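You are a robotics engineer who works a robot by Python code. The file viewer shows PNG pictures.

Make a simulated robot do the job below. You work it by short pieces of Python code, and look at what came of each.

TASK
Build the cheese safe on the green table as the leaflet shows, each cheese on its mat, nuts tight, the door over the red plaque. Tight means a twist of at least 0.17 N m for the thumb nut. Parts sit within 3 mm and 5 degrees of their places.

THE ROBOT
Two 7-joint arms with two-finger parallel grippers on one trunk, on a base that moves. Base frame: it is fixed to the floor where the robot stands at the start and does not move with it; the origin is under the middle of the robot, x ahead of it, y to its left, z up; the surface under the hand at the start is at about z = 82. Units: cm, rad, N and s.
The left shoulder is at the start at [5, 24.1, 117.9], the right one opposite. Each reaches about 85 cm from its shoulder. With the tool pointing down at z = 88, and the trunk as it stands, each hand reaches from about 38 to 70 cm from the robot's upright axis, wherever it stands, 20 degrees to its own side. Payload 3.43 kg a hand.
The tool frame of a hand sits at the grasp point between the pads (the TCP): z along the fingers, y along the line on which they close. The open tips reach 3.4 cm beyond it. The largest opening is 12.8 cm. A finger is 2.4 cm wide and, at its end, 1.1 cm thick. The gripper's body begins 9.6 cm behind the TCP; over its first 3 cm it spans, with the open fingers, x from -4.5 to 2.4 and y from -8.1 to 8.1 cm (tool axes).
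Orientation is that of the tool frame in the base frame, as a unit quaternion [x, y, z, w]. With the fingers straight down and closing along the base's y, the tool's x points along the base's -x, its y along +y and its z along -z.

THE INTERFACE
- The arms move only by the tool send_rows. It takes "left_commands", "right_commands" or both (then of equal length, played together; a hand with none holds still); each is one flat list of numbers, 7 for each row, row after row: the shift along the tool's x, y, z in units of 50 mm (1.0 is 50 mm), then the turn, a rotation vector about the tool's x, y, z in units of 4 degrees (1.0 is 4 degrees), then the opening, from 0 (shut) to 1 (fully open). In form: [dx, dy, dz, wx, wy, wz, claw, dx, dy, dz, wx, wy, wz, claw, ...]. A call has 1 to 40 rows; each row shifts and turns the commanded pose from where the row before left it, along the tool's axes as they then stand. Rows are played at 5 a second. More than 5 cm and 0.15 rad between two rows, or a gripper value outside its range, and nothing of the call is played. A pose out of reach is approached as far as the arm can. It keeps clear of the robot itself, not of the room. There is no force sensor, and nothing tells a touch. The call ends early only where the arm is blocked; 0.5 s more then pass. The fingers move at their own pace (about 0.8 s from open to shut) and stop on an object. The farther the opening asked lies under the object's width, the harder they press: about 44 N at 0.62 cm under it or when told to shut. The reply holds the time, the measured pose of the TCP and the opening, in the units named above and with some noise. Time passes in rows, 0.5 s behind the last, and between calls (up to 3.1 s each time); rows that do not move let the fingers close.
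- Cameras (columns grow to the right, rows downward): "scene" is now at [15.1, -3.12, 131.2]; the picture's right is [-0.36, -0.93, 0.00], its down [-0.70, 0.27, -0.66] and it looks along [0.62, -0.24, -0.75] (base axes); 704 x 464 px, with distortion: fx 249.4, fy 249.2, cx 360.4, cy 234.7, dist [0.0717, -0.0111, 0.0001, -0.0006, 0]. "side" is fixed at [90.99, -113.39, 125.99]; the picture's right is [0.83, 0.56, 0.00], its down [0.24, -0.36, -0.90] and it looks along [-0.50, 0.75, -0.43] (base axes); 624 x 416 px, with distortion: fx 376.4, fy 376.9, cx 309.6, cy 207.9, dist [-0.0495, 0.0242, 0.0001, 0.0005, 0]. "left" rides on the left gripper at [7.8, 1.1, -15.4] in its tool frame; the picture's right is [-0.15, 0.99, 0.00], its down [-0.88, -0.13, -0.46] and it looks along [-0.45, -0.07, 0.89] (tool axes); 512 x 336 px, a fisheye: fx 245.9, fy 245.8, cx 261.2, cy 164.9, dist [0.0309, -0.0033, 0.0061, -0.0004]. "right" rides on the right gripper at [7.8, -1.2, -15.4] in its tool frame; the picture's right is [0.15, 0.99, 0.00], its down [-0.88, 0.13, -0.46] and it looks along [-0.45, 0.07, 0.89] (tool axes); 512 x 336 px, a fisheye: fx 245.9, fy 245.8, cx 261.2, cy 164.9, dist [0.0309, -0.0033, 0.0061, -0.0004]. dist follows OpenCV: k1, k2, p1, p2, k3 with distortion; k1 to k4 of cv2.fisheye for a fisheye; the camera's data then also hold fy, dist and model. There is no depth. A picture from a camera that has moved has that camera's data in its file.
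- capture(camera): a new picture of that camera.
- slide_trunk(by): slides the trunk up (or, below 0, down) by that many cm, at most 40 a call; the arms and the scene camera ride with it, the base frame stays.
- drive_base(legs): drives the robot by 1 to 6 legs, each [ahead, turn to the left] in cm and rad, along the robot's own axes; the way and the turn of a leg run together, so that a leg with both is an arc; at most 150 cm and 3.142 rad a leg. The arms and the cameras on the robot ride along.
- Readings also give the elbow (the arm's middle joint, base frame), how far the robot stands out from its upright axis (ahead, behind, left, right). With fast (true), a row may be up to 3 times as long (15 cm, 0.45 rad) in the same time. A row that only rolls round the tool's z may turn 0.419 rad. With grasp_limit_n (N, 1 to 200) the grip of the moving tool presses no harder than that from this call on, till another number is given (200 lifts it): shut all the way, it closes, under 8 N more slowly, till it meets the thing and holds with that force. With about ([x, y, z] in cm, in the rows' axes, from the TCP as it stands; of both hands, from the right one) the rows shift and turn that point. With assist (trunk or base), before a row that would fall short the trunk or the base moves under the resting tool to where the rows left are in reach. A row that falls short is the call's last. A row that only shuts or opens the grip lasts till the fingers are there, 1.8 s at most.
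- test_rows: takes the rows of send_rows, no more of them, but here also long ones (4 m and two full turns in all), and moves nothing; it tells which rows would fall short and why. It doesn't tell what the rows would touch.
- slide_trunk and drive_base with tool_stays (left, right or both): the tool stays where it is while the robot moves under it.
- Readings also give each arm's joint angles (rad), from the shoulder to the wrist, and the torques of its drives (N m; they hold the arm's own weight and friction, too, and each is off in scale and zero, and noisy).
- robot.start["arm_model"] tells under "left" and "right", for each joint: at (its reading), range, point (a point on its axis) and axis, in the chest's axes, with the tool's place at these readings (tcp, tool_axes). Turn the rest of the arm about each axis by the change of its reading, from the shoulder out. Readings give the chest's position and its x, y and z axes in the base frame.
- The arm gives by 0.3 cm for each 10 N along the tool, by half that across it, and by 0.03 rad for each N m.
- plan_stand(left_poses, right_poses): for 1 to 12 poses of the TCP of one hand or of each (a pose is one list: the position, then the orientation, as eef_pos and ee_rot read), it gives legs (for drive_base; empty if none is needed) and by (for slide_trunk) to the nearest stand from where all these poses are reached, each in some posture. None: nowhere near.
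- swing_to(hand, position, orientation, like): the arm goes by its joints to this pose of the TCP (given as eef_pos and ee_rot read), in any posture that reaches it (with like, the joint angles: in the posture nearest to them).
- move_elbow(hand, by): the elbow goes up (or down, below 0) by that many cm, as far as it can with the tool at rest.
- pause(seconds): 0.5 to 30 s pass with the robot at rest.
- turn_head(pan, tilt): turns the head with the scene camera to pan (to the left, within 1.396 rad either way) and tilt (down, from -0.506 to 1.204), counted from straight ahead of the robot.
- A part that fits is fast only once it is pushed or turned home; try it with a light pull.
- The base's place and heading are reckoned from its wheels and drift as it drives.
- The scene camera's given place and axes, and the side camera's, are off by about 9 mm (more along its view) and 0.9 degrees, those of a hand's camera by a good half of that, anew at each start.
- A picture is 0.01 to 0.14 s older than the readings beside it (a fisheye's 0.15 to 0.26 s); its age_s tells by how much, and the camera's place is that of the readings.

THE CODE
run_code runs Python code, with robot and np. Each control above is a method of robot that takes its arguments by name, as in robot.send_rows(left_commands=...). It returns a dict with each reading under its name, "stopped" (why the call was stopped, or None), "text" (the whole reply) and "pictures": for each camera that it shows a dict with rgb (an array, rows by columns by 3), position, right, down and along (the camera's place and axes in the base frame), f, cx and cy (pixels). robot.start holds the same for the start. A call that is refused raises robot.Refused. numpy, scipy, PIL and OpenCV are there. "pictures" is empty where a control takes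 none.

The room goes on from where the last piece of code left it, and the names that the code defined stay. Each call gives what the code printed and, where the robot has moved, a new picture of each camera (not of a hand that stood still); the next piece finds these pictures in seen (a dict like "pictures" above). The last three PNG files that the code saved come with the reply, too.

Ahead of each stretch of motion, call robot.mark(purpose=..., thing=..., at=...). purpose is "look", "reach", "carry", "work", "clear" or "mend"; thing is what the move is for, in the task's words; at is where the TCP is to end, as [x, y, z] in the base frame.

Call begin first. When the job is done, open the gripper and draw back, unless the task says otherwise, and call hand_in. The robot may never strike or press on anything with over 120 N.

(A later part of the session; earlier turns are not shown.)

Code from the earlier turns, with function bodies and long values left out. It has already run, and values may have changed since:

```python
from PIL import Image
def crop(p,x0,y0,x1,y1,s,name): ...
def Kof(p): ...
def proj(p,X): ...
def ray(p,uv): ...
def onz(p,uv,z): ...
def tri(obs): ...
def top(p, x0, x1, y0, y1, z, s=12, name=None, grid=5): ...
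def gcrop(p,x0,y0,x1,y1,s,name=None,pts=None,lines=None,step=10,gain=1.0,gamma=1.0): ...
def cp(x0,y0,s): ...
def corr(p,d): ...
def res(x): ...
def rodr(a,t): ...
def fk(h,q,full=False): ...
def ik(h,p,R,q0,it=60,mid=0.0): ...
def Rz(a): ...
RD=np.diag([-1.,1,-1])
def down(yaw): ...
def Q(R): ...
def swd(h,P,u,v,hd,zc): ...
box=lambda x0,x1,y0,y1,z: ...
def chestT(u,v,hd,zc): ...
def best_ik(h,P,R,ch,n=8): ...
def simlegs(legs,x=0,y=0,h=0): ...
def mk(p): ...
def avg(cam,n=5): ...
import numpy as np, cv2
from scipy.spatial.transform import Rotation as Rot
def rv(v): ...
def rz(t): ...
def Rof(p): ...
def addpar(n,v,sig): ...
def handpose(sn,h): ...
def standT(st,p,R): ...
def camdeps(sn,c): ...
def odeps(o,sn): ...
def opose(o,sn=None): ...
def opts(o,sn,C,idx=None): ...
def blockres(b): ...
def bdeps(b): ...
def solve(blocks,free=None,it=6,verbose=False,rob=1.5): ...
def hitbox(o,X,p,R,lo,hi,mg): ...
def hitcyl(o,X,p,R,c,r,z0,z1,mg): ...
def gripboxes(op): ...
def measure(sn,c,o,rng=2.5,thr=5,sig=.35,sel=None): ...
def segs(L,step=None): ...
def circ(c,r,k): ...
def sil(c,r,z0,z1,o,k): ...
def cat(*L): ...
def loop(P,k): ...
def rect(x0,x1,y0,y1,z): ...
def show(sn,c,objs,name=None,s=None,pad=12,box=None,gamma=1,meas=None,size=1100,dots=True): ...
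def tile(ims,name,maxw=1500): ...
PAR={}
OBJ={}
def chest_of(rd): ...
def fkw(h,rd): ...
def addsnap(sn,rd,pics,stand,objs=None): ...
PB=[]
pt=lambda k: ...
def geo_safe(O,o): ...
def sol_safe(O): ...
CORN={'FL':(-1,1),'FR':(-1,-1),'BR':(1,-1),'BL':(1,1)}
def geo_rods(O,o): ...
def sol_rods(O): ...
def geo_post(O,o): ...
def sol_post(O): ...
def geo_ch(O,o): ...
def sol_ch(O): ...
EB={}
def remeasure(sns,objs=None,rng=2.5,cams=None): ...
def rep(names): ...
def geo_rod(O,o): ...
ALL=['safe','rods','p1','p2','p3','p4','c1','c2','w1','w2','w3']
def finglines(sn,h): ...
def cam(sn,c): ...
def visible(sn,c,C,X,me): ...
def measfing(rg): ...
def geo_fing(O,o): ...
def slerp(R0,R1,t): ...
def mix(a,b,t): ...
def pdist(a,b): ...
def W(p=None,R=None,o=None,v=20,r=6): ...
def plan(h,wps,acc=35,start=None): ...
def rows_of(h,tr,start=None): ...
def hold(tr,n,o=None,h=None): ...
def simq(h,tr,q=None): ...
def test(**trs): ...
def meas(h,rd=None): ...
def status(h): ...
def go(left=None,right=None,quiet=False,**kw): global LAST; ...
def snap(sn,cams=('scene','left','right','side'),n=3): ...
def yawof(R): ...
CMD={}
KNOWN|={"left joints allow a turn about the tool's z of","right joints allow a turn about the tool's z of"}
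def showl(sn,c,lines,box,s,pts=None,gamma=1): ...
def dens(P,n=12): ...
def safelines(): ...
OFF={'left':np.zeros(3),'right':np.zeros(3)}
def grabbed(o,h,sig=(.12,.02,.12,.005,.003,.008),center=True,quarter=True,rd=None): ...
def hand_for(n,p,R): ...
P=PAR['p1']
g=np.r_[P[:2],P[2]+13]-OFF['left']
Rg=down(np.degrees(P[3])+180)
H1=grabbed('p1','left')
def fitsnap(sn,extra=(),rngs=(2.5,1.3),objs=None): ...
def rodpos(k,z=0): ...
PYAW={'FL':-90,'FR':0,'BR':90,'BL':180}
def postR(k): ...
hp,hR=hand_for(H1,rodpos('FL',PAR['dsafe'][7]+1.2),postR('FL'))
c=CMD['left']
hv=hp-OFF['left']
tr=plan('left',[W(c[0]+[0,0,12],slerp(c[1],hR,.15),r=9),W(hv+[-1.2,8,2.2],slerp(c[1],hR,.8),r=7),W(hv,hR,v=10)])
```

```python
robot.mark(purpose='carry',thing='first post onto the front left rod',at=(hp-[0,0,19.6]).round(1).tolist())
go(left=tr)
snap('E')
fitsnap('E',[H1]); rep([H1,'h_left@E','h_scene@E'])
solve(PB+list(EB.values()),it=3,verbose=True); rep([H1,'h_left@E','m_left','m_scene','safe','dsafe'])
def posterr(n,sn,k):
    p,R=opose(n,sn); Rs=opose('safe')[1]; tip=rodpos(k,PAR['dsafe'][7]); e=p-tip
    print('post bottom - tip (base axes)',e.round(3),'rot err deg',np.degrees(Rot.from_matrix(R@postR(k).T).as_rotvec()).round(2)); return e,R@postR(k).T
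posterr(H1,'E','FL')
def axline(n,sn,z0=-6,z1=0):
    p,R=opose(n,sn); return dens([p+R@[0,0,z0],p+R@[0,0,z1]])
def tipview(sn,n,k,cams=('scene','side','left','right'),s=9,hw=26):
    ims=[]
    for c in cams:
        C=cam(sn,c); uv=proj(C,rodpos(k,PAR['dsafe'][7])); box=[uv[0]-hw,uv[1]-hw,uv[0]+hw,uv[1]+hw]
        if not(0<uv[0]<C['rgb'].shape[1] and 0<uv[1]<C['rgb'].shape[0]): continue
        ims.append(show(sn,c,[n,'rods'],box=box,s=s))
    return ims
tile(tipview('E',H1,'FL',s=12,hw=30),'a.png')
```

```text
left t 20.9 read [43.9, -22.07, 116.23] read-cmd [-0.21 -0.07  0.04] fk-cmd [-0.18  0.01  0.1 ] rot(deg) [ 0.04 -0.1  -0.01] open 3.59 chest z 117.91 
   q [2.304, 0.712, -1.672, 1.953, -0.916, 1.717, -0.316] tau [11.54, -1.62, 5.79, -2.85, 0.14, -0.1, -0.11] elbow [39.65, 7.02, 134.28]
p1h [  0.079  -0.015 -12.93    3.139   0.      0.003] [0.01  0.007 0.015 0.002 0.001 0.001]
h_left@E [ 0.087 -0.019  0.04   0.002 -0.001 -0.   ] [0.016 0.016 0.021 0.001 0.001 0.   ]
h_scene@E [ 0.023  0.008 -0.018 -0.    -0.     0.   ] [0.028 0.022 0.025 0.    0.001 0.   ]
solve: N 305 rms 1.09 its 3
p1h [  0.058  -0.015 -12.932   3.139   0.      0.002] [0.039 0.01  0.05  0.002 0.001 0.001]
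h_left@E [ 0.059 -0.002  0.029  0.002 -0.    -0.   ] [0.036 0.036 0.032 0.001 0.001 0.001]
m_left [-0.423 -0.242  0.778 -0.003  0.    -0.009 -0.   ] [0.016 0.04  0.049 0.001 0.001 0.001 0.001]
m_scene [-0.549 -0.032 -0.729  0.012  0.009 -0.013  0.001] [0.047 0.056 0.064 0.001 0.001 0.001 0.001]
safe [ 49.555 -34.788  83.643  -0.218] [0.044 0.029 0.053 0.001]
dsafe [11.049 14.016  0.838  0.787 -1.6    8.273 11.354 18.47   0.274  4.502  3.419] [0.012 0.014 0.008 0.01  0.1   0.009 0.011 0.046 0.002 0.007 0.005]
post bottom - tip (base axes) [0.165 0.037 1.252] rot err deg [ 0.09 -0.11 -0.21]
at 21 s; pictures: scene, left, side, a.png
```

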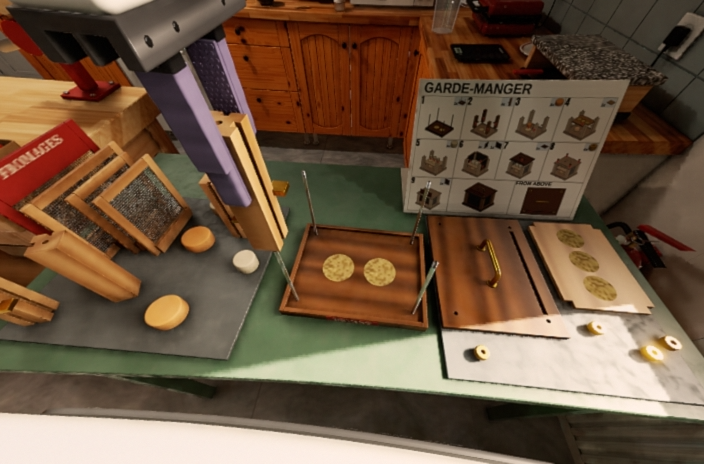

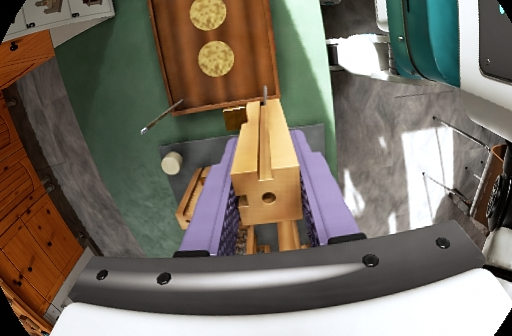

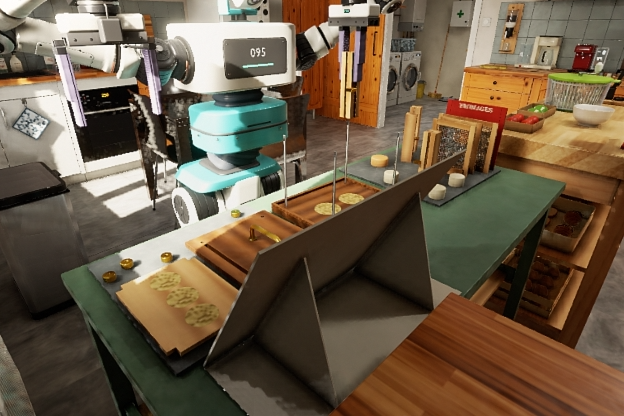

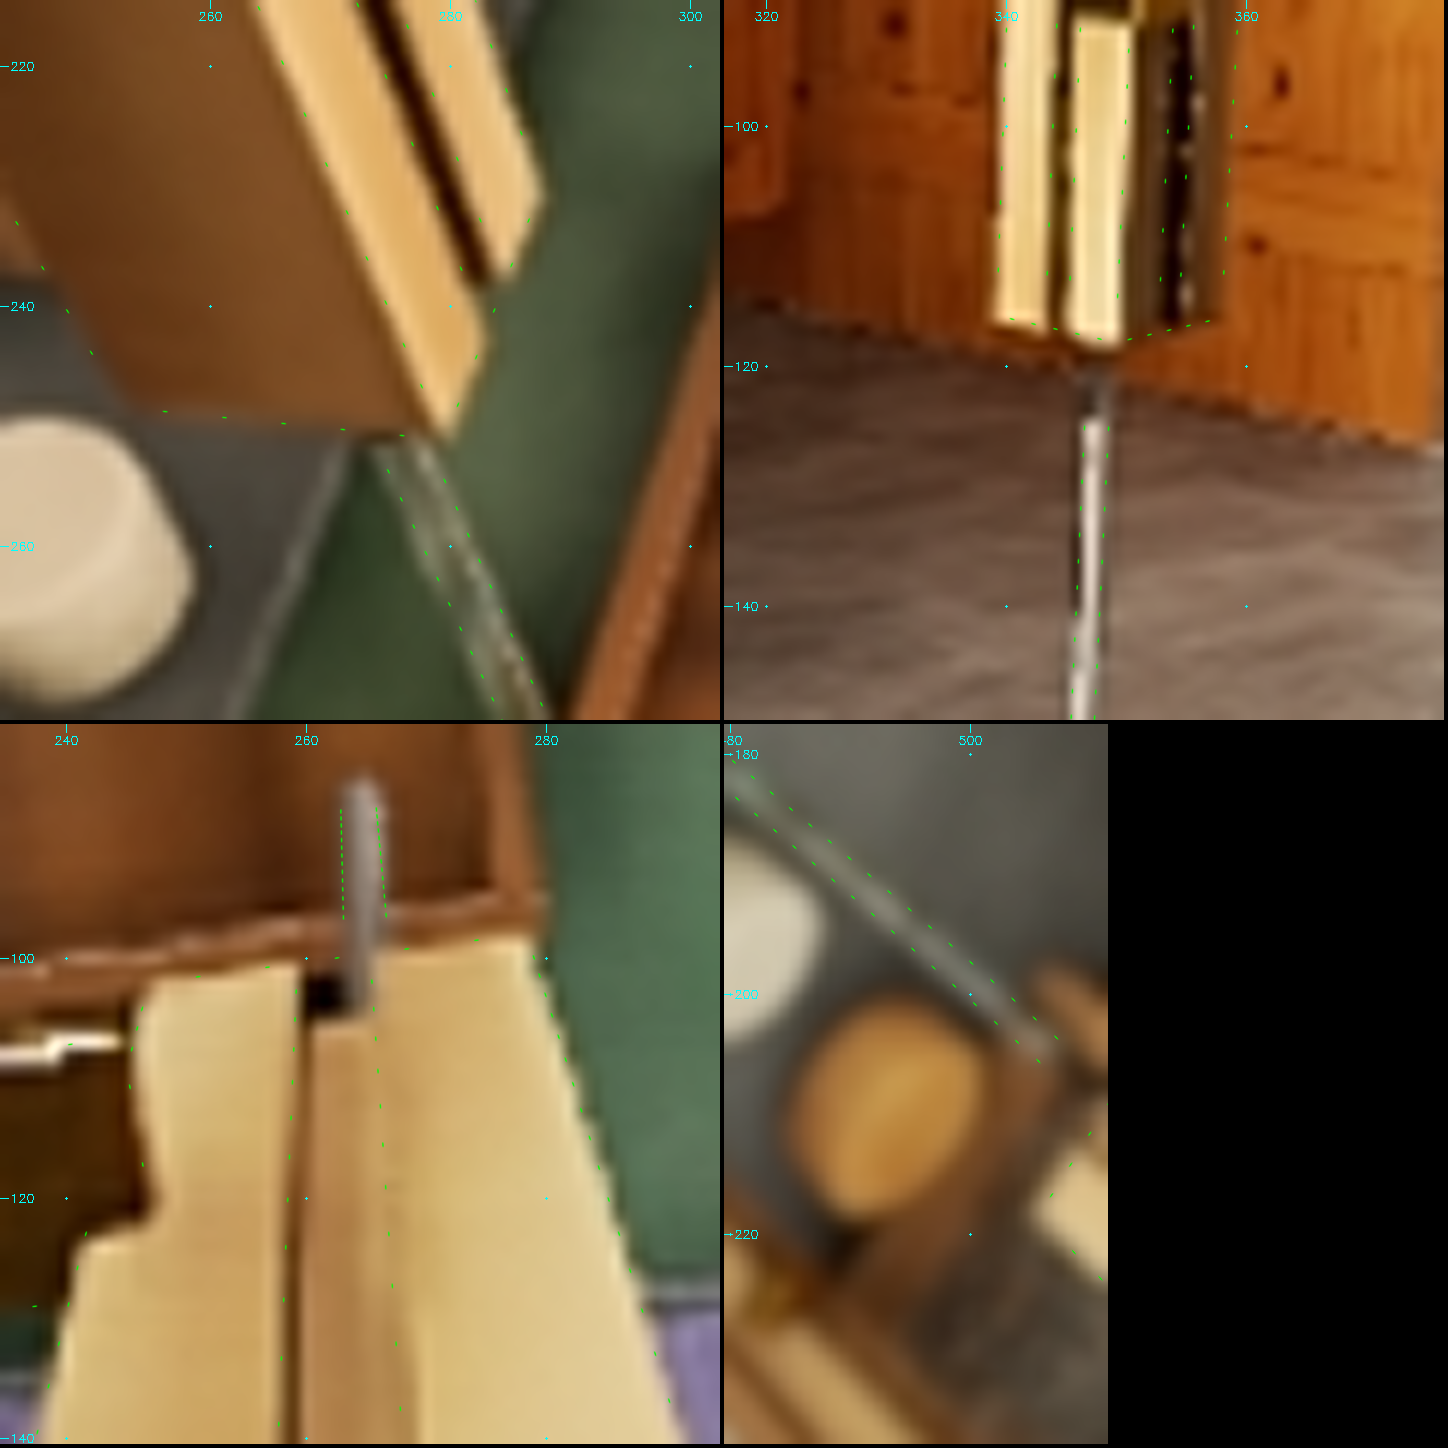

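```python
def nudge(h,n,sn,target_p,target_R,gain=1):
    # command that brings the held part n from where it is seen in snapshot sn to the target
    p,R=opose(n,sn); c=CMD[h]; dR=target_R@R.T
    return np.array(target_p)+dR@(c[0]-p), dR@c[1]
p_,R_=nudge('left',H1,'E',rodpos('FL',PAR['dsafe'][7]+.35),postR('FL'))
tr=plan('left',[W(p_,R_,v=2.5)]); go(left=hold(tr,1))
snap('F'); fitsnap('F',[H1]); rep([H1,'h_left@F']); posterr(H1,'F','FL')
```

```text
left t 21.9 read [43.79, -21.88, 115.34] read-cmd [-0.18  0.14  0.05] fk-cmd [-0.11  0.02  0.08] rot(deg) [-0.23 -0.2   0.23] open 3.59 chest z 117.91 
   q [2.29, 0.723, -1.677, 1.979, -0.93, 1.695, -0.298] tau [11.86, -1.63, 5.24, -2.5, 0.06, -0.08, -0.01] elbow [39.82, 7.45, 133.87]
p1h [  0.056  -0.013 -12.935   3.139   0.      0.002] [0.007 0.006 0.01  0.002 0.    0.001]
h_left@F [ 0.028 -0.055  0.062  0.    -0.001  0.002] [0.015 0.015 0.019 0.001 0.001 0.   ]
post bottom - tip (base axes) [ 0.013 -0.067  0.376] rot err deg [-0.34 -0.07  0.36]
at 22 s; pictures: scene, left, side
```

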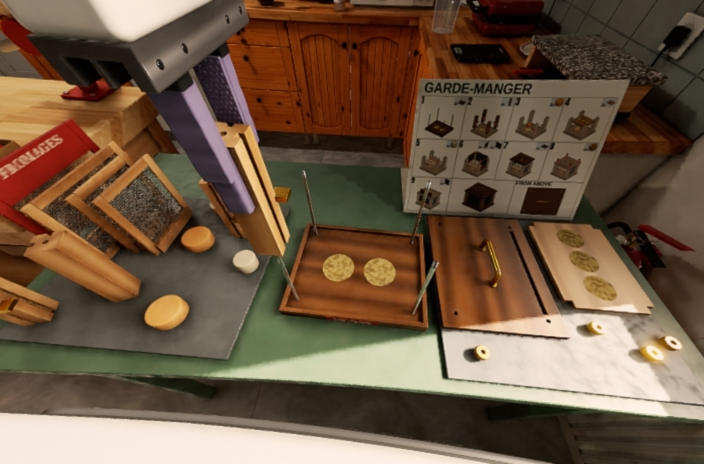

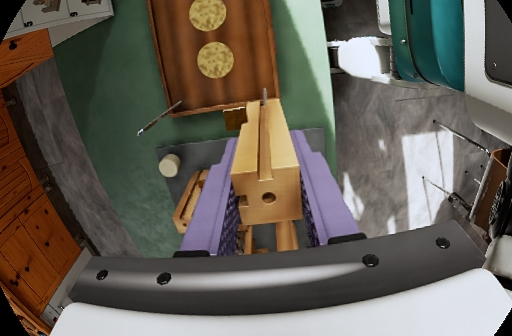

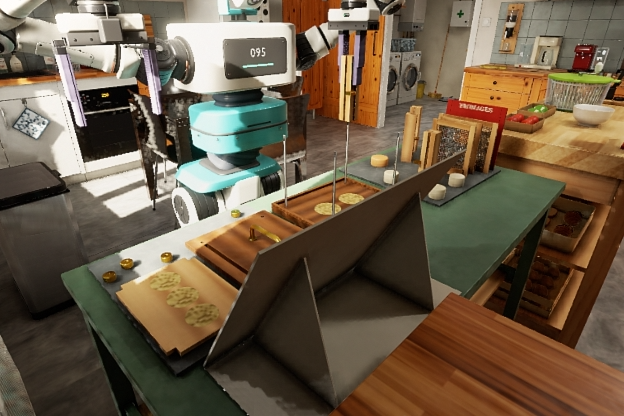

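```python
c=CMD['left']
tr=plan('left',[W(c[0]+[-.01,.05,-.25],v=2,r=0.1),W(c[0]+[-.01,.05,-.95],v=2)]); go(left=hold(tr,1))
snap('G'); fitsnap('G',[H1]); rep([H1,'h_left@G']); posterr(H1,'G','FL')
```

```text
left t 23.0 read [43.78, -21.98, 114.32] read-cmd [-0.18 -0.01 -0.02] fk-cmd [-0.17  0.01 -0.01] rot(deg) [-0.18 -0.21  0.17] open 3.59 chest z 117.91 
   q [2.274, 0.73, -1.684, 2.005, -0.948, 1.676, -0.29] tau [11.84, -1.57, 5.3, -2.8, 0.01, -0.09, -0.05] elbow [39.55, 7.38, 133.2]
p1h [  0.056  -0.009 -12.938   3.138   0.001   0.002] [0.006 0.006 0.008 0.002 0.    0.001]
h_left@G [ 0.017 -0.028  0.13   0.001 -0.002  0.003] [0.015 0.015 0.018 0.001 0.001 0.   ]
post bottom - tip (base axes) [-0.009 -0.034 -0.606] rot err deg [-0.28 -0.18  0.34]
at 23 s; pictures: scene, left, side
```

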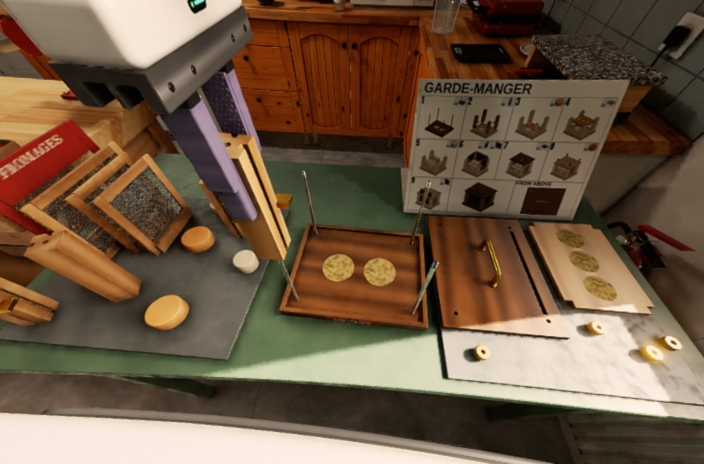

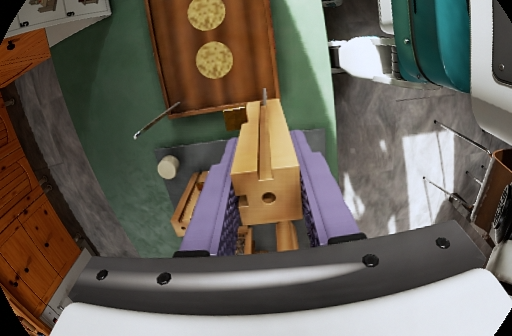

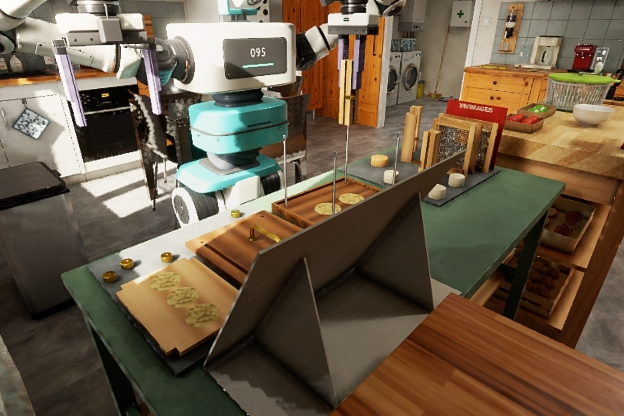

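```python
def slide_post(n,sn,k,press=.12):
    p_,R_=nudge('left',n,sn,rodpos(k,0),slerp(opose(n,sn)[1],postR(k),.7)); Hh=PAR['dsafe'][7]
    tr=plan('left',[W(p_+[0,0,Hh-3],R_,v=4,r=.5),W(p_+[0,0,1.5],v=7,r=.5),W(p_+[0,0,-press],v=2.5)],acc=20); return go(left=hold(tr,1))
slide_post(H1,'G','FL')
snap('H'); fitsnap('H',[]); rep([H1,'h_left@H']); posterr(H1,'H','FL'); print(opose(H1,'H')[0]-rodpos('FL'))
show('H','scene',[H1,'safe','rods'],'a.png',size=1000)
```

```text
left t 26.7 read [43.85, -21.99, 96.5] read-cmd [-0.15 -0.01  0.15] fk-cmd [-0.15  0.08  0.14] rot(deg) [-0.48 -0.02 -0.08] open 3.59 chest z 118.02 
   q [1.969, 0.752, -1.927, 2.231, -1.382, 1.333, -0.173] tau [11.82, -1.53, 4.5, -1.65, -0.45, -0.51, 0.08] elbow [43.19, 7.26, 126.64]
p1h [  0.056  -0.009 -12.938   3.138   0.001   0.002] [0.006 0.006 0.008 0.002 0.    0.001]
h_left@H [ 0.072 -0.018  0.127 -0.002  0.001  0.001] [0.01  0.009 0.018 0.001 0.001 0.   ]
post bottom - tip (base axes) [ -0.043  -0.1   -18.484] rot err deg [-0.55  0.29 -0.23]
[-0.043 -0.1   -0.014]
at 27 s; pictures: scene, left, side, a.png
```

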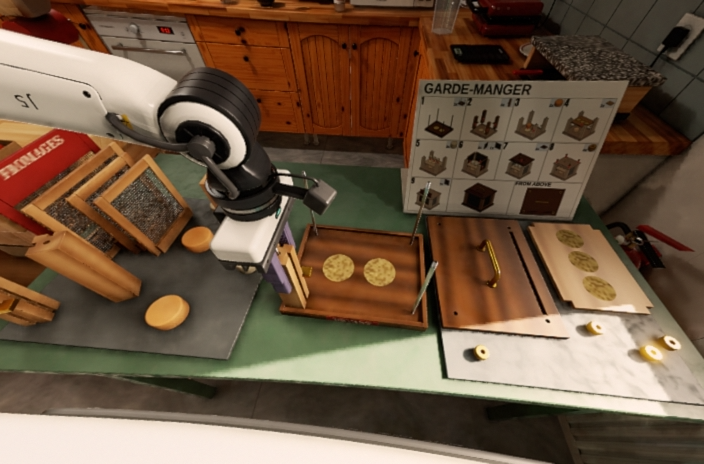

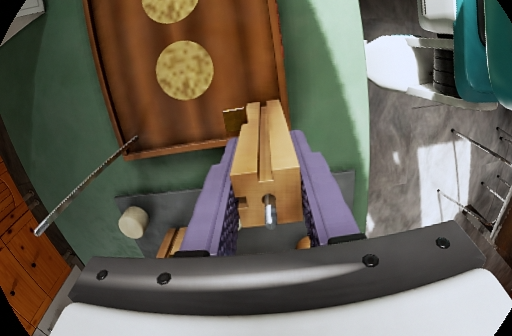

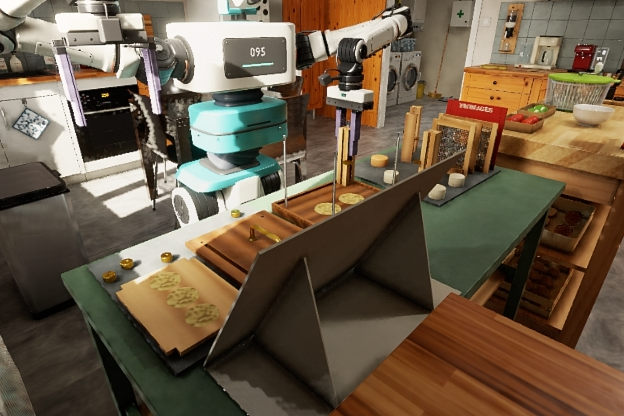

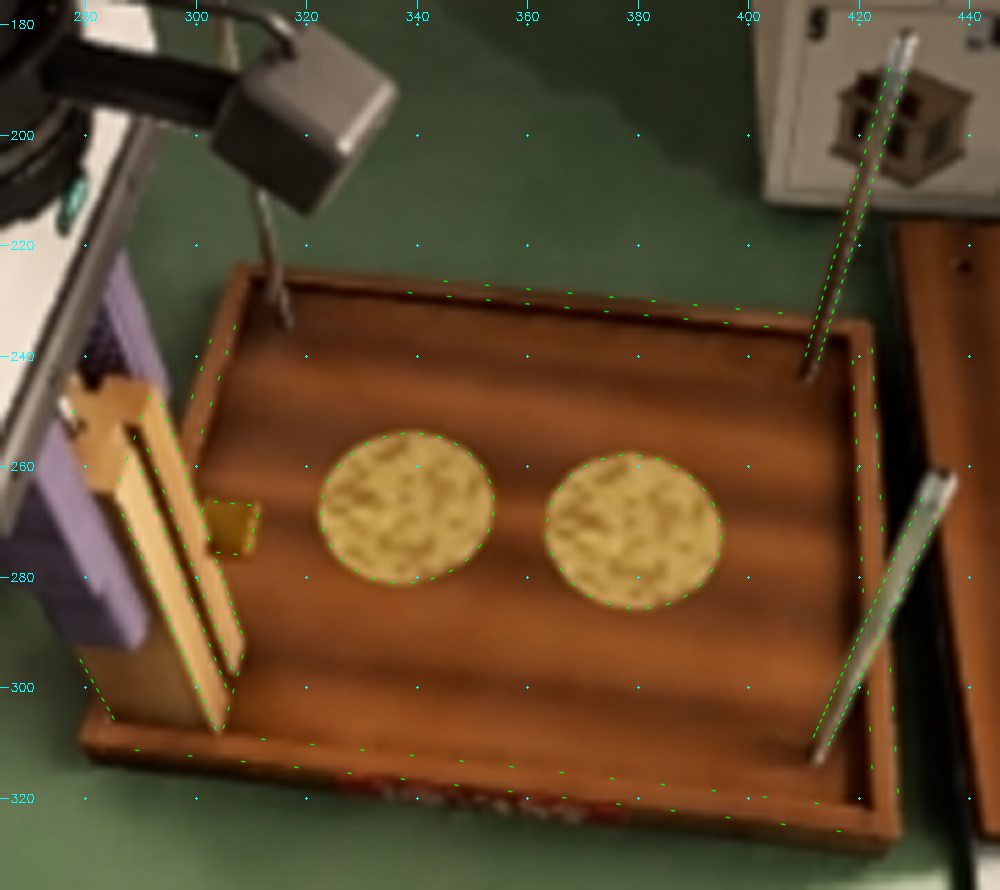

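```python
def placed(n,name,sn,sig=(.15,.15,.1,.05),flat=True):
    p,R=opose(n,sn); O=dict(OBJ[n]); O.pop('held'); O.pop('G'); O['par']=[name]+O['par'][1:]
    addpar(name,np.r_[p,np.arctan2(R[1,0],R[0,0])][:len(sig)],sig); OBJ[name]=O; ALL[ALL.index(n)]=name
solve(PB+list(EB.values()),it=2,verbose=True); rep(['m_left','safe','p2','p3','p4'])
placed(H1,'qFL','H')
OFF['left']=np.array([-.12,0,.12])
def grasp_pose_post(k,yaw):
    P=PAR[k]; y=np.degrees(P[3]); y+=np.round((yaw-y)/90)*90
    return np.r_[P[:2],P[2]+13]-OFF['left'],down(y)
g,Rg=grasp_pose_post('p2',77); print(g,yawof(Rg))
c=CMD['left']
robot.mark(purpose='clear',thing='first post',at=(c[0]+[0,0,11]).round(1).tolist())
go(left=hold([],1,o=5.6,h='left'),quiet=True)
robot.mark(purpose='reach',thing='second post',at=g.round(1).tolist())
tr=plan('left',[W(c[0]+[0,0,14],r=5),W(g+[0,0,13],Rg,r=6),W(g,v=13)]); simq('left',tr)
tr=hold(hold(tr,1),1,o=0)
go(left=tr)
H2=grabbed('p2','left'); snap('I'); fitsnap('I',[H2,'qFL']); rep([H2,'h_left@I','qFL']); print(PAR['qFL'][:3]-rodpos('FL'),np.degrees(PAR['qFL'][3]-PAR['safe'][3]))
```

```text
solve: N 359 rms 1.105 its 2
m_left [-0.442 -0.254  0.745 -0.003  0.001 -0.01  -0.001] [0.013 0.035 0.046 0.001 0.001 0.001 0.001]
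safe [ 49.526 -34.795  83.634  -0.218] [0.032 0.026 0.051 0.001]
p2 [63.352 -8.101 82.691 -3.328] [0.038 0.042 0.053 0.003]
p3 [50.087 11.051 82.65   0.232] [0.038 0.05  0.054 0.002]
p4 [47.184 23.499 82.553 -3.024] [0.043 0.06  0.056 0.003]
[63.472 -8.101 95.571] 79.3259552998837
 sim left rows 16 maxerr 0.00 margins [0.79 1.15 0.65 0.29 1.44 0.29 2.04] end [ 1.82  0.94 -1.89  1.57 -1.42  1.46 -0.95]
left t 32.3 read [63.34, -8.22, 95.47] read-cmd [-0.13 -0.12 -0.1 ] fk-cmd [-0.06 -0.09 -0.25] rot(deg) [-0.36  0.03 -0.03] open 3.55 chest z 117.89 
   q [1.862, 0.935, -1.953, 1.574, -1.395, 1.422, -0.951] tau [15.43, -3.08, 6.38, -0.88, 0.09, 0.06, -0.06] elbow [41.59, 12.27, 123.17]
in hand before squeeze [  0.18    0.05  -12.703] 90.03377322911976 [ 0.001 -0.006]
p2h [  0.076   0.002 -12.708   1.567   0.001  -0.004] [0.016 0.011 0.02  0.003 0.001 0.001]
h_left@I [ 0.05   0.058 -0.031 -0.001 -0.003 -0.001] [0.011 0.011 0.015 0.001 0.001 0.   ]
qFL [ 43.923 -21.961  83.675  -1.809] [0.015 0.013 0.021 0.005]
[ 0.02  -0.035  0.041] -91.11474466357107
at 32 s; pictures: scene, left, side
```

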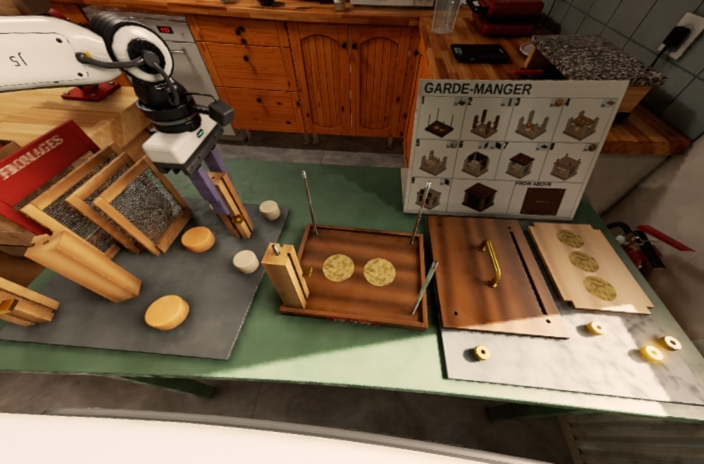

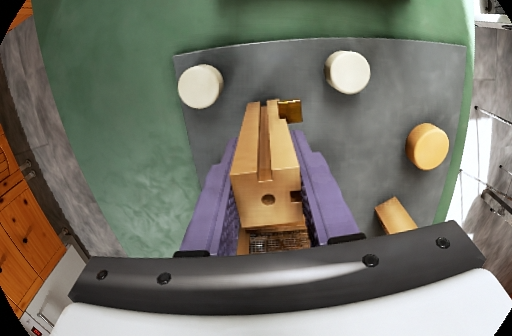

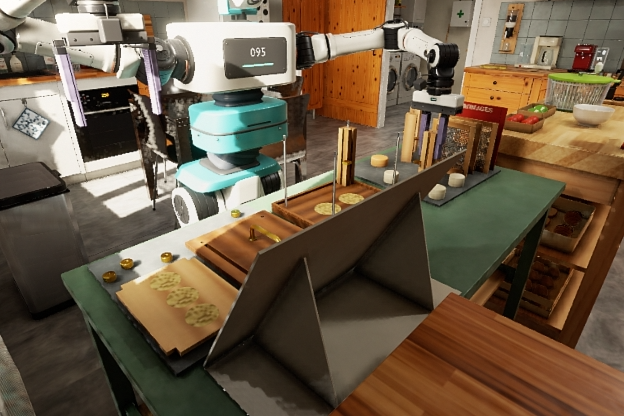

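```python
def carry_post(n,k,name,off=(-.1,-.03,-.05),via=None,hover=.9,run=True):
    hp,hR=hand_for(n,rodpos(k,PAR['dsafe'][7]+hover),postR(k)); c=CMD['left']; hv=hp-np.array(off); d=c[0]-hv; d[2]=0; u=d/np.linalg.norm(d)
    wps=via or [W(c[0]+[0,0,12],slerp(c[1],hR,.15),r=9),W(hv+u*8+[0,0,2.6],slerp(c[1],hR,.8),r=7)]
    tr=plan('left',wps+[W(hv,hR,v=9)]); simq('left',tr)
    if not run: return tr,hv
    robot.mark(purpose='carry',thing=name,at=(hp-[0,0,18.5+hover]).round(1).tolist()); go(left=hold(tr,1))
carry_post(H2,'BL','second post onto the back left rod')
snap('J'); fitsnap('J',[H2]); rep([H2,'h_left@J','h_scene@J']); posterr(H2,'J','BL')
tile(tipview('J',H2,'BL',s=12,hw=28,cams=('scene','side','left')),'a.png')
```

```text
sim left rows 13 maxerr 0.00 margins [0.82 0.85 0.62 0.94 1.47 0.19 2.04] end [ 2.13  0.45 -1.77  1.29 -1.1   1.76 -0.73]
left t 35.4 read [59.88, -25.42, 115.57] read-cmd [-0.26  0.09 -0.2 ] fk-cmd [-0.1   0.07 -0.18] rot(deg) [-0.17  0.04  0.13] open 3.55 chest z 117.77 
   q [2.129, 0.456, -1.766, 1.3, -1.101, 1.756, -0.73] tau [17.99, -0.49, 5.89, -2.01, 0.07, -0.12, -0.02] elbow [43.82, -0.81, 132.85]
p2h [  0.042   0.01  -12.7     1.568   0.002  -0.002] [0.011 0.008 0.014 0.002 0.001 0.001]
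h_left@J [ 0.071 -0.007  0.106  0.003 -0.    -0.003] [0.013 0.013 0.018 0.    0.001 0.001]
h_scene@J [ 0.01   0.     0.001 -0.    -0.     0.   ] [0.023 0.018 0.023 0.    0.001 0.   ]
post bottom - tip (base axes) [-0.013  0.052  0.894] rot err deg [-0.11  0.04 -0.04]
at 35 s; pictures: scene, left, side, a.png
```

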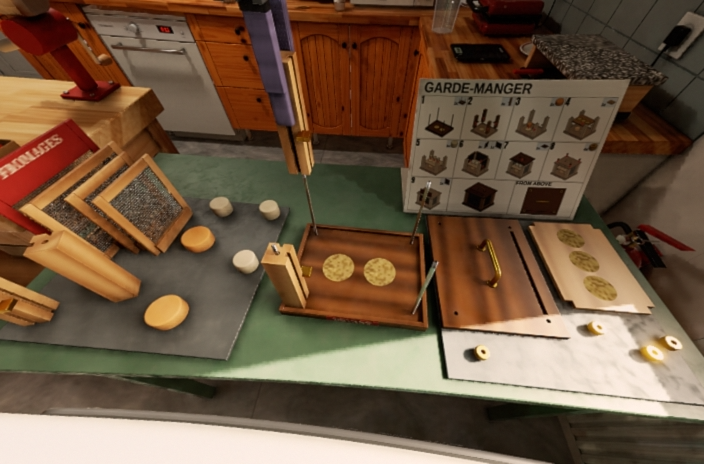

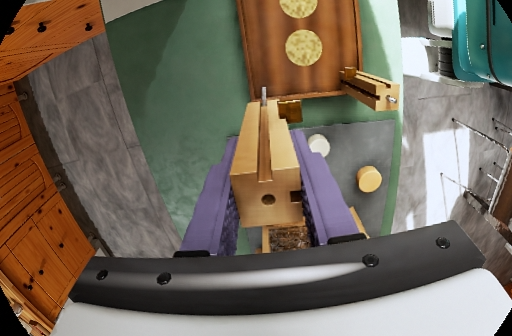

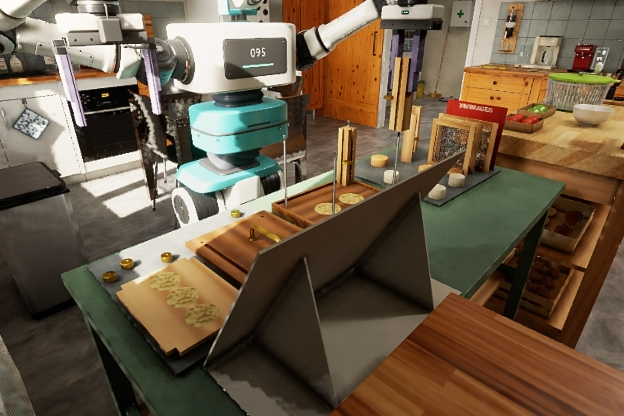

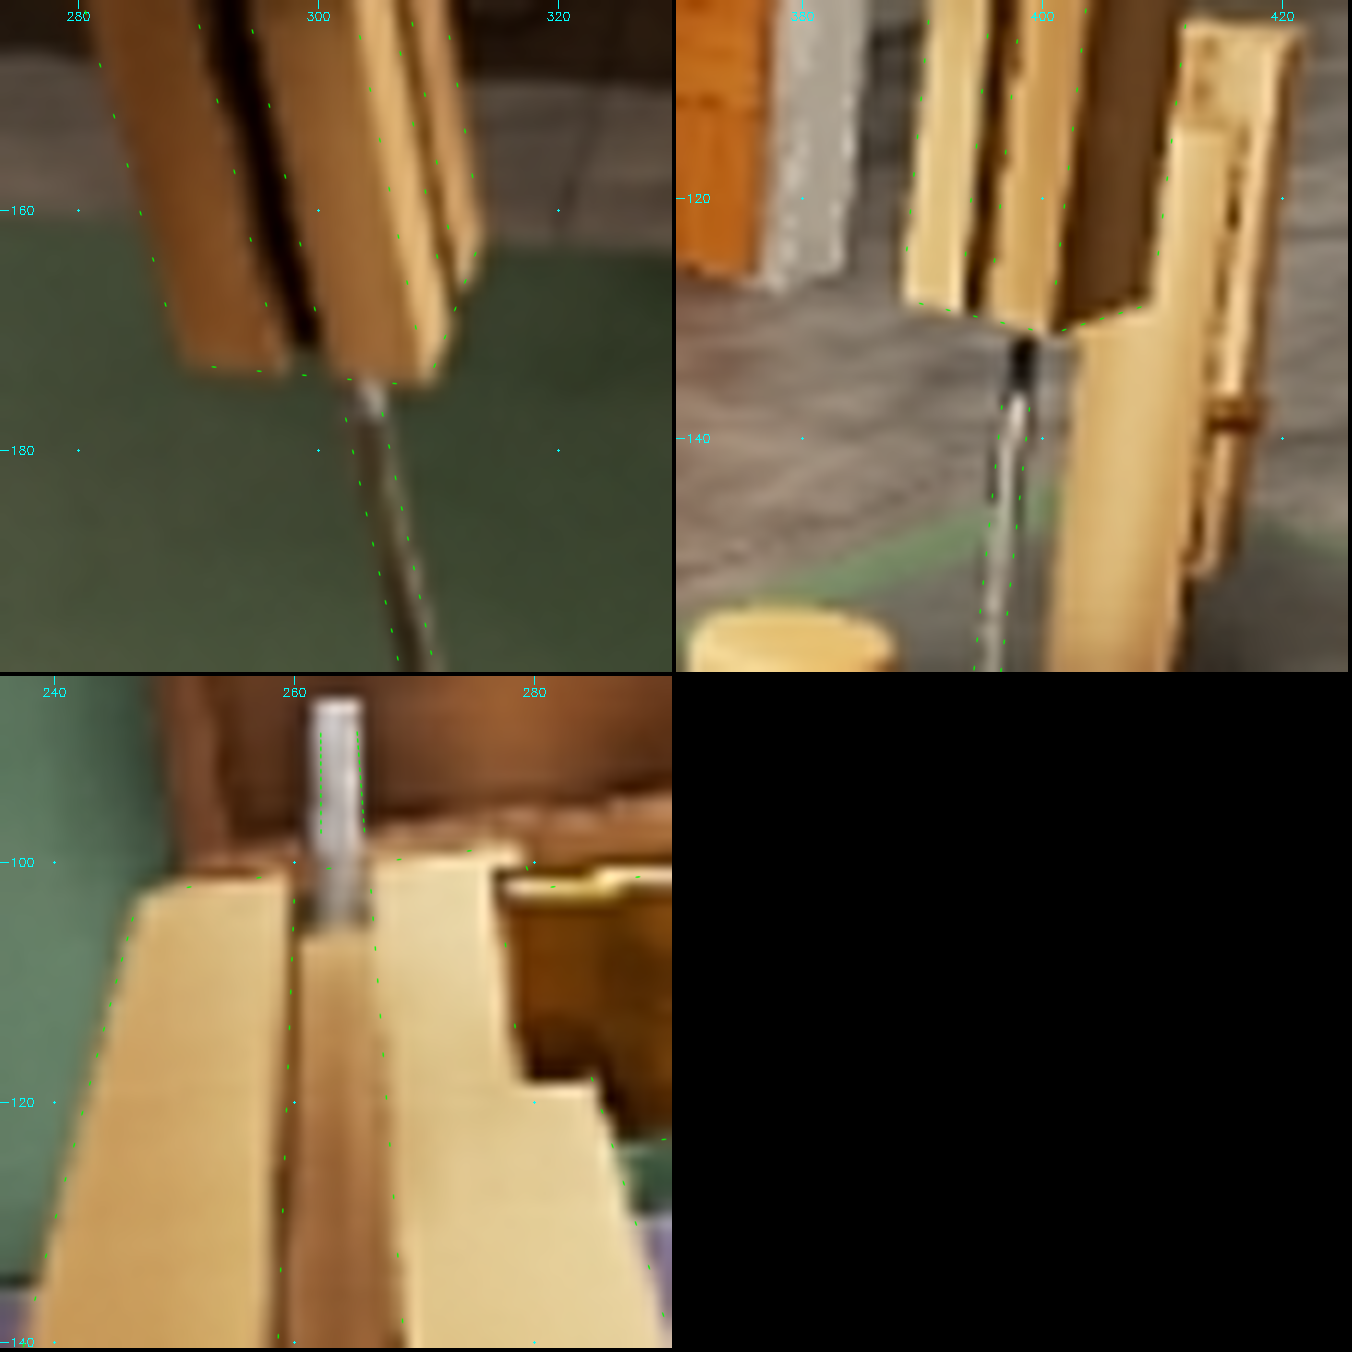

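```python
def enter(n,sn,k,sn2,trim=(0,0),depth=.6):
    e=opose(n,sn)[0]-rodpos(k,PAR['dsafe'][7]); c=CMD['left']; d=np.r_[-e[:2]+trim,0]
    tr=plan('left',[W(c[0]+d+[0,0,-(e[2]-.3)],v=2.5,r=0.1),W(c[0]+d+[0,0,-e[2]-depth],v=2)]); go(left=hold(tr,1))
    snap(sn2,n=2); fitsnap(sn2,[n]); rep([n]); e,_=posterr(n,sn2,k); return e[2]<-depth+.22
ok=enter(H2,'J','BL','K',trim=(.02,.02))
print(ok)
if ok:
    slide_post(H2,'K','BL'); snap('L'); fitsnap('L',[]); posterr(H2,'L','BL'); print(opose(H2,'L')[0]-rodpos('BL'))
```

```text
left t 36.8 read [60.0, -25.34, 114.18] read-cmd [-0.18  0.2  -0.09] fk-cmd [-0.11  0.13 -0.21] rot(deg) [-0.15  0.    0.15] open 3.55 chest z 117.77 
   q [2.108, 0.471, -1.773, 1.335, -1.115, 1.726, -0.717] tau [18.35, -0.68, 5.5, -1.85, 0.02, 0.19, -0.04] elbow [44.12, -0.25, 132.05]
p2h [  0.039   0.012 -12.699   1.568   0.002  -0.002] [0.008 0.007 0.01  0.002 0.001 0.001]
post bottom - tip (base axes) [ 0.094  0.027 -0.582] rot err deg [-0.45 -0.03  0.06]
True
left t 40.5 read [60.05, -25.59, 96.48] read-cmd [-0.04  0.04  0.22] fk-cmd [-0.15  0.08  0.04] rot(deg) [-0.3   0.12  0.05] open 3.55 chest z 117.93 
   q [1.843, 0.532, -1.901, 1.545, -1.325, 1.391, -0.62] tau [16.62, -1.78, 6.54, -0.69, 0.25, -0.61, -0.05] elbow [46.87, 0.97, 124.79]
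post bottom - tip (base axes) [  0.036  -0.077 -18.395] rot err deg [-0.11  0.18 -0.07]
[ 0.036 -0.077  0.082]
at 41 s; pictures: scene, left, side
```

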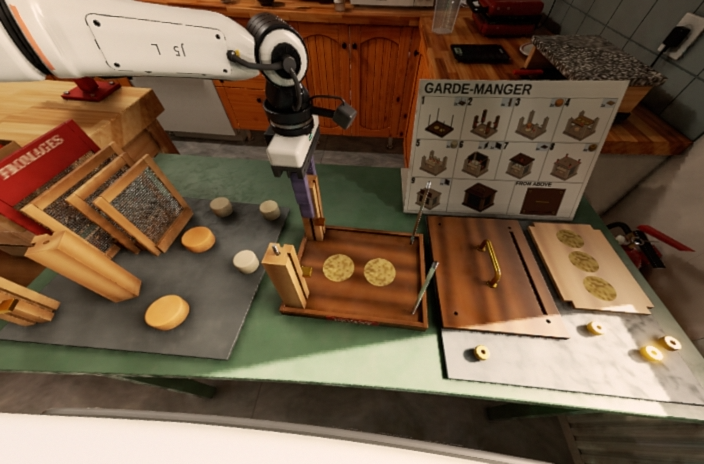

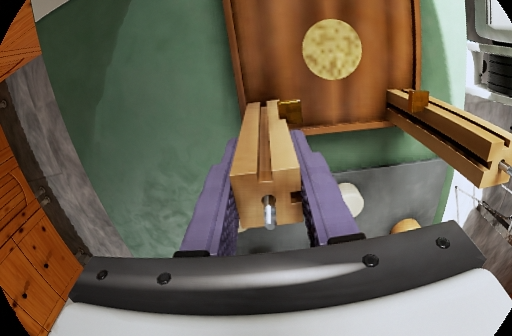

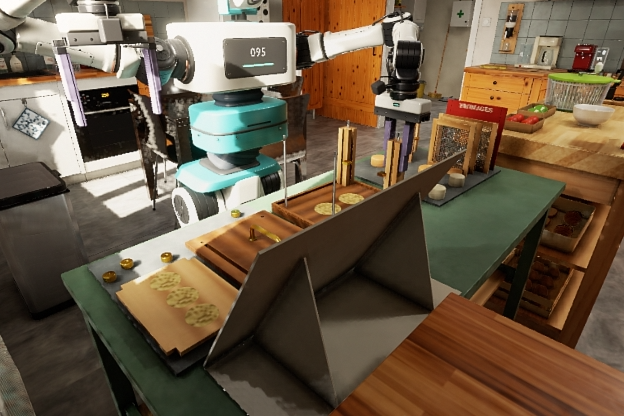

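```python
placed(H2,'qBL','L')
def next_post(k,yaw,prev,name,off):
    OFF['left']=np.array(off); g,Rg=grasp_pose_post(k,yaw); c=CMD['left']
    robot.mark(purpose='clear',thing=prev,at=(c[0]+[0,0,11]).round(1).tolist())
    go(left=hold([],1,o=5.6,h='left'),quiet=True)
    robot.mark(purpose='reach',thing=name,at=g.round(1).tolist())
    tr=plan('left',[W(c[0]+[0,0,14.5],r=4.5),W(g+[0,0,14],Rg,r=6),W(g,v=13)]); simq('left',tr)
    go(left=hold(hold(tr,1),1,o=0))
next_post('p3',100,'second post','third post',[-.1,-.05,-.05])
H3=grabbed('p3','left'); snap('M'); fitsnap('M',[H3,'qBL']); rep([H3,'h_left@M','qBL']); print(PAR['qBL'][:3]-rodpos('BL'),np.degrees(PAR['qBL'][3]-PAR['safe'][3]))
```

```text
sim left rows 20 maxerr 0.00 margins [0.35 0.87 0.38 0.57 1.25 0.04 2.15] end [ 2.28  1.7  -2.18  1.95 -1.61  1.7  -0.85]
left t 46.8 read [50.14, 11.24, 95.77] read-cmd [-0.05  0.14  0.07] fk-cmd [-0.   -0.02 -0.15] rot(deg) [-0.04  0.04 -0.05] open 3.54 chest z 117.66 
   q [2.096, 1.688, -2.002, 1.951, -1.592, 1.677, -0.852] tau [6.62, -6.82, 6.46, -0.28, 0.09, 0.17, -0.03] elbow [23.21, 23.45, 116.33]
in hand before squeeze [ -0.08    0.087 -13.01 ] -89.9528541386228 [-0.001 -0.001]
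p3h [ -0.232   0.03  -12.9    -1.57    0.002   0.005] [0.013 0.01  0.02  0.003 0.001 0.001]
h_left@M [-0.016  0.05  -0.096  0.001 -0.    -0.   ] [0.011 0.014 0.018 0.001 0.001 0.   ]
qBL [ 60.107 -25.543  83.738   2.931] [0.016 0.013 0.019 0.008]
[ 0.045 -0.032  0.104] 180.43812683932526
at 47 s; pictures: scene, left, side
```

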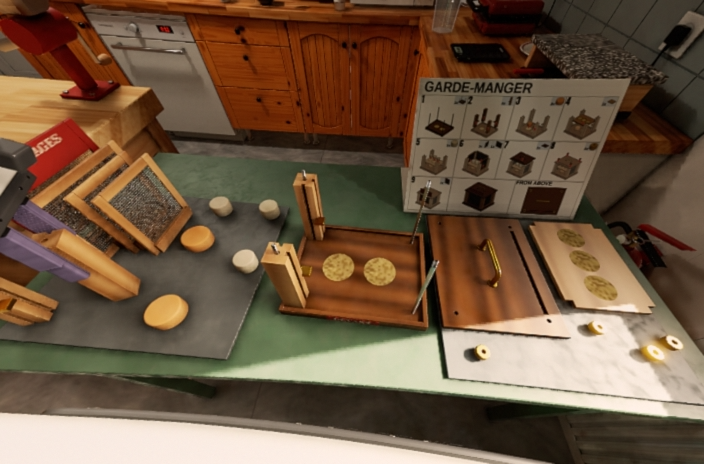

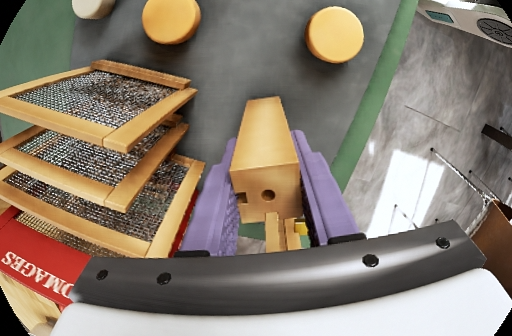

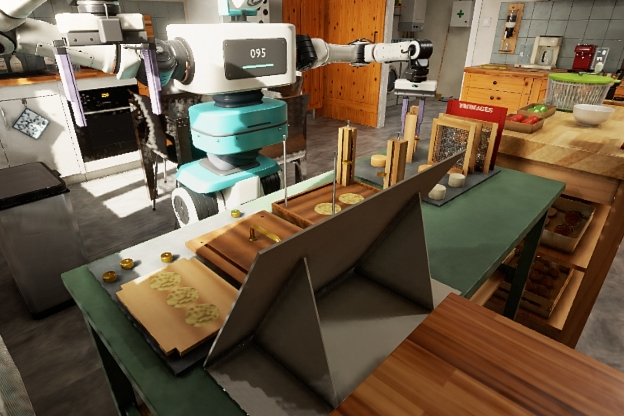

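```python
hp,hR=hand_for(H3,rodpos('FR',PAR['dsafe'][7]+.9),postR('FR')); c=CMD['left']; print(hp,yawof(hR))
via=[W(c[0]+[0,0,9],r=6),W([47,-11,hp[2]+2.3],slerp(c[1],hR,.5),r=10),W([41.2,-36,hp[2]+2.3],hR,r=6)]
tr,hv=carry_post(H3,'FR','',via=via,run=False); print(np.array([t[0]-[0,0,12.9] for t in tr]).round(1).tolist())
msg=test(left=tr); print(msg)
if 'every row' in msg:
    carry_post(H3,'FR','third post onto the front right rod',via=via,off=(-.1,.05,0))
    snap('N'); fitsnap('N',[H3]); rep([H3,'h_left@N','h_scene@N']); posterr(H3,'N','FR')
    tile(tipview('N',H3,'FR',s=12,hw=28,cams=('scene','side','left','right')),'a.png')
```

```text
[ 39.026 -43.915 115.912] 77.47239788579023
 sim left rows 22 maxerr 0.00 margins [0.57 0.41 0.59 0.52 1.28 0.04 2.15] end [ 2.29  0.01 -1.65  1.47 -0.85  1.58 -0.14]
[[50.2, 11.1, 83.4], [50.2, 11.1, 85.4], [50.1, 10.8, 88.6], [49.9, 9.2, 92.0], [49.5, 6.5, 94.6], [49.1, 3.2, 96.6], [48.6, -0.0, 98.6], [48.1, -3.3, 100.6], [47.6, -6.6, 102.3], [47.0, -10.2, 103.7], [46.2, -13.8, 104.6], [45.5, -17.5, 105.2], [44.6, -21.3, 105.3], [43.8, -25.0, 105.3], [42.9, -28.7, 105.3], [42.0, -32.3, 105.3], [41.3, -35.4, 105.0], [40.7, -37.9, 104.6], [40.1, -40.0, 104.1], [39.7, -41.7, 103.7], [39.3, -43.3, 103.2], [39.1, -43.9, 103.1]]
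every row is in reach
 sim left rows 22 maxerr 0.00 margins [0.57 0.4  0.59 0.52 1.28 0.04 2.15] end [ 2.29  0.   -1.65  1.47 -0.85  1.58 -0.14]
left t 51.6 read [39.19, -44.08, 115.9] read-cmd [ 0.06 -0.11 -0.01] fk-cmd [-0.   -0.   -0.04] rot(deg) [0.03 0.02 0.05] open 3.54 chest z 117.92 
   q [2.293, 0.002, -1.665, 1.473, -0.846, 1.571, -0.141] tau [12.84, 3.26, 5.56, -3.37, 0.02, -0.14, -0.01] elbow [39.76, -14.29, 138.01]
p3h [ -0.241   0.025 -12.864  -1.569   0.002   0.004] [0.009 0.007 0.012 0.002 0.001 0.001]
h_left@N [-0.001 -0.028 -0.015  0.005 -0.002  0.   ] [0.016 0.014 0.02  0.001 0.001 0.001]
h_scene@N [ 0.074  0.012 -0.002 -0.     0.001  0.   ] [0.021 0.018 0.021 0.    0.    0.   ]
post bottom - tip (base axes) [ 0.162 -0.02   0.905] rot err deg [ 0.27 -0.15  0.13]
at 52 s; pictures: scene, left, side, a.png
```

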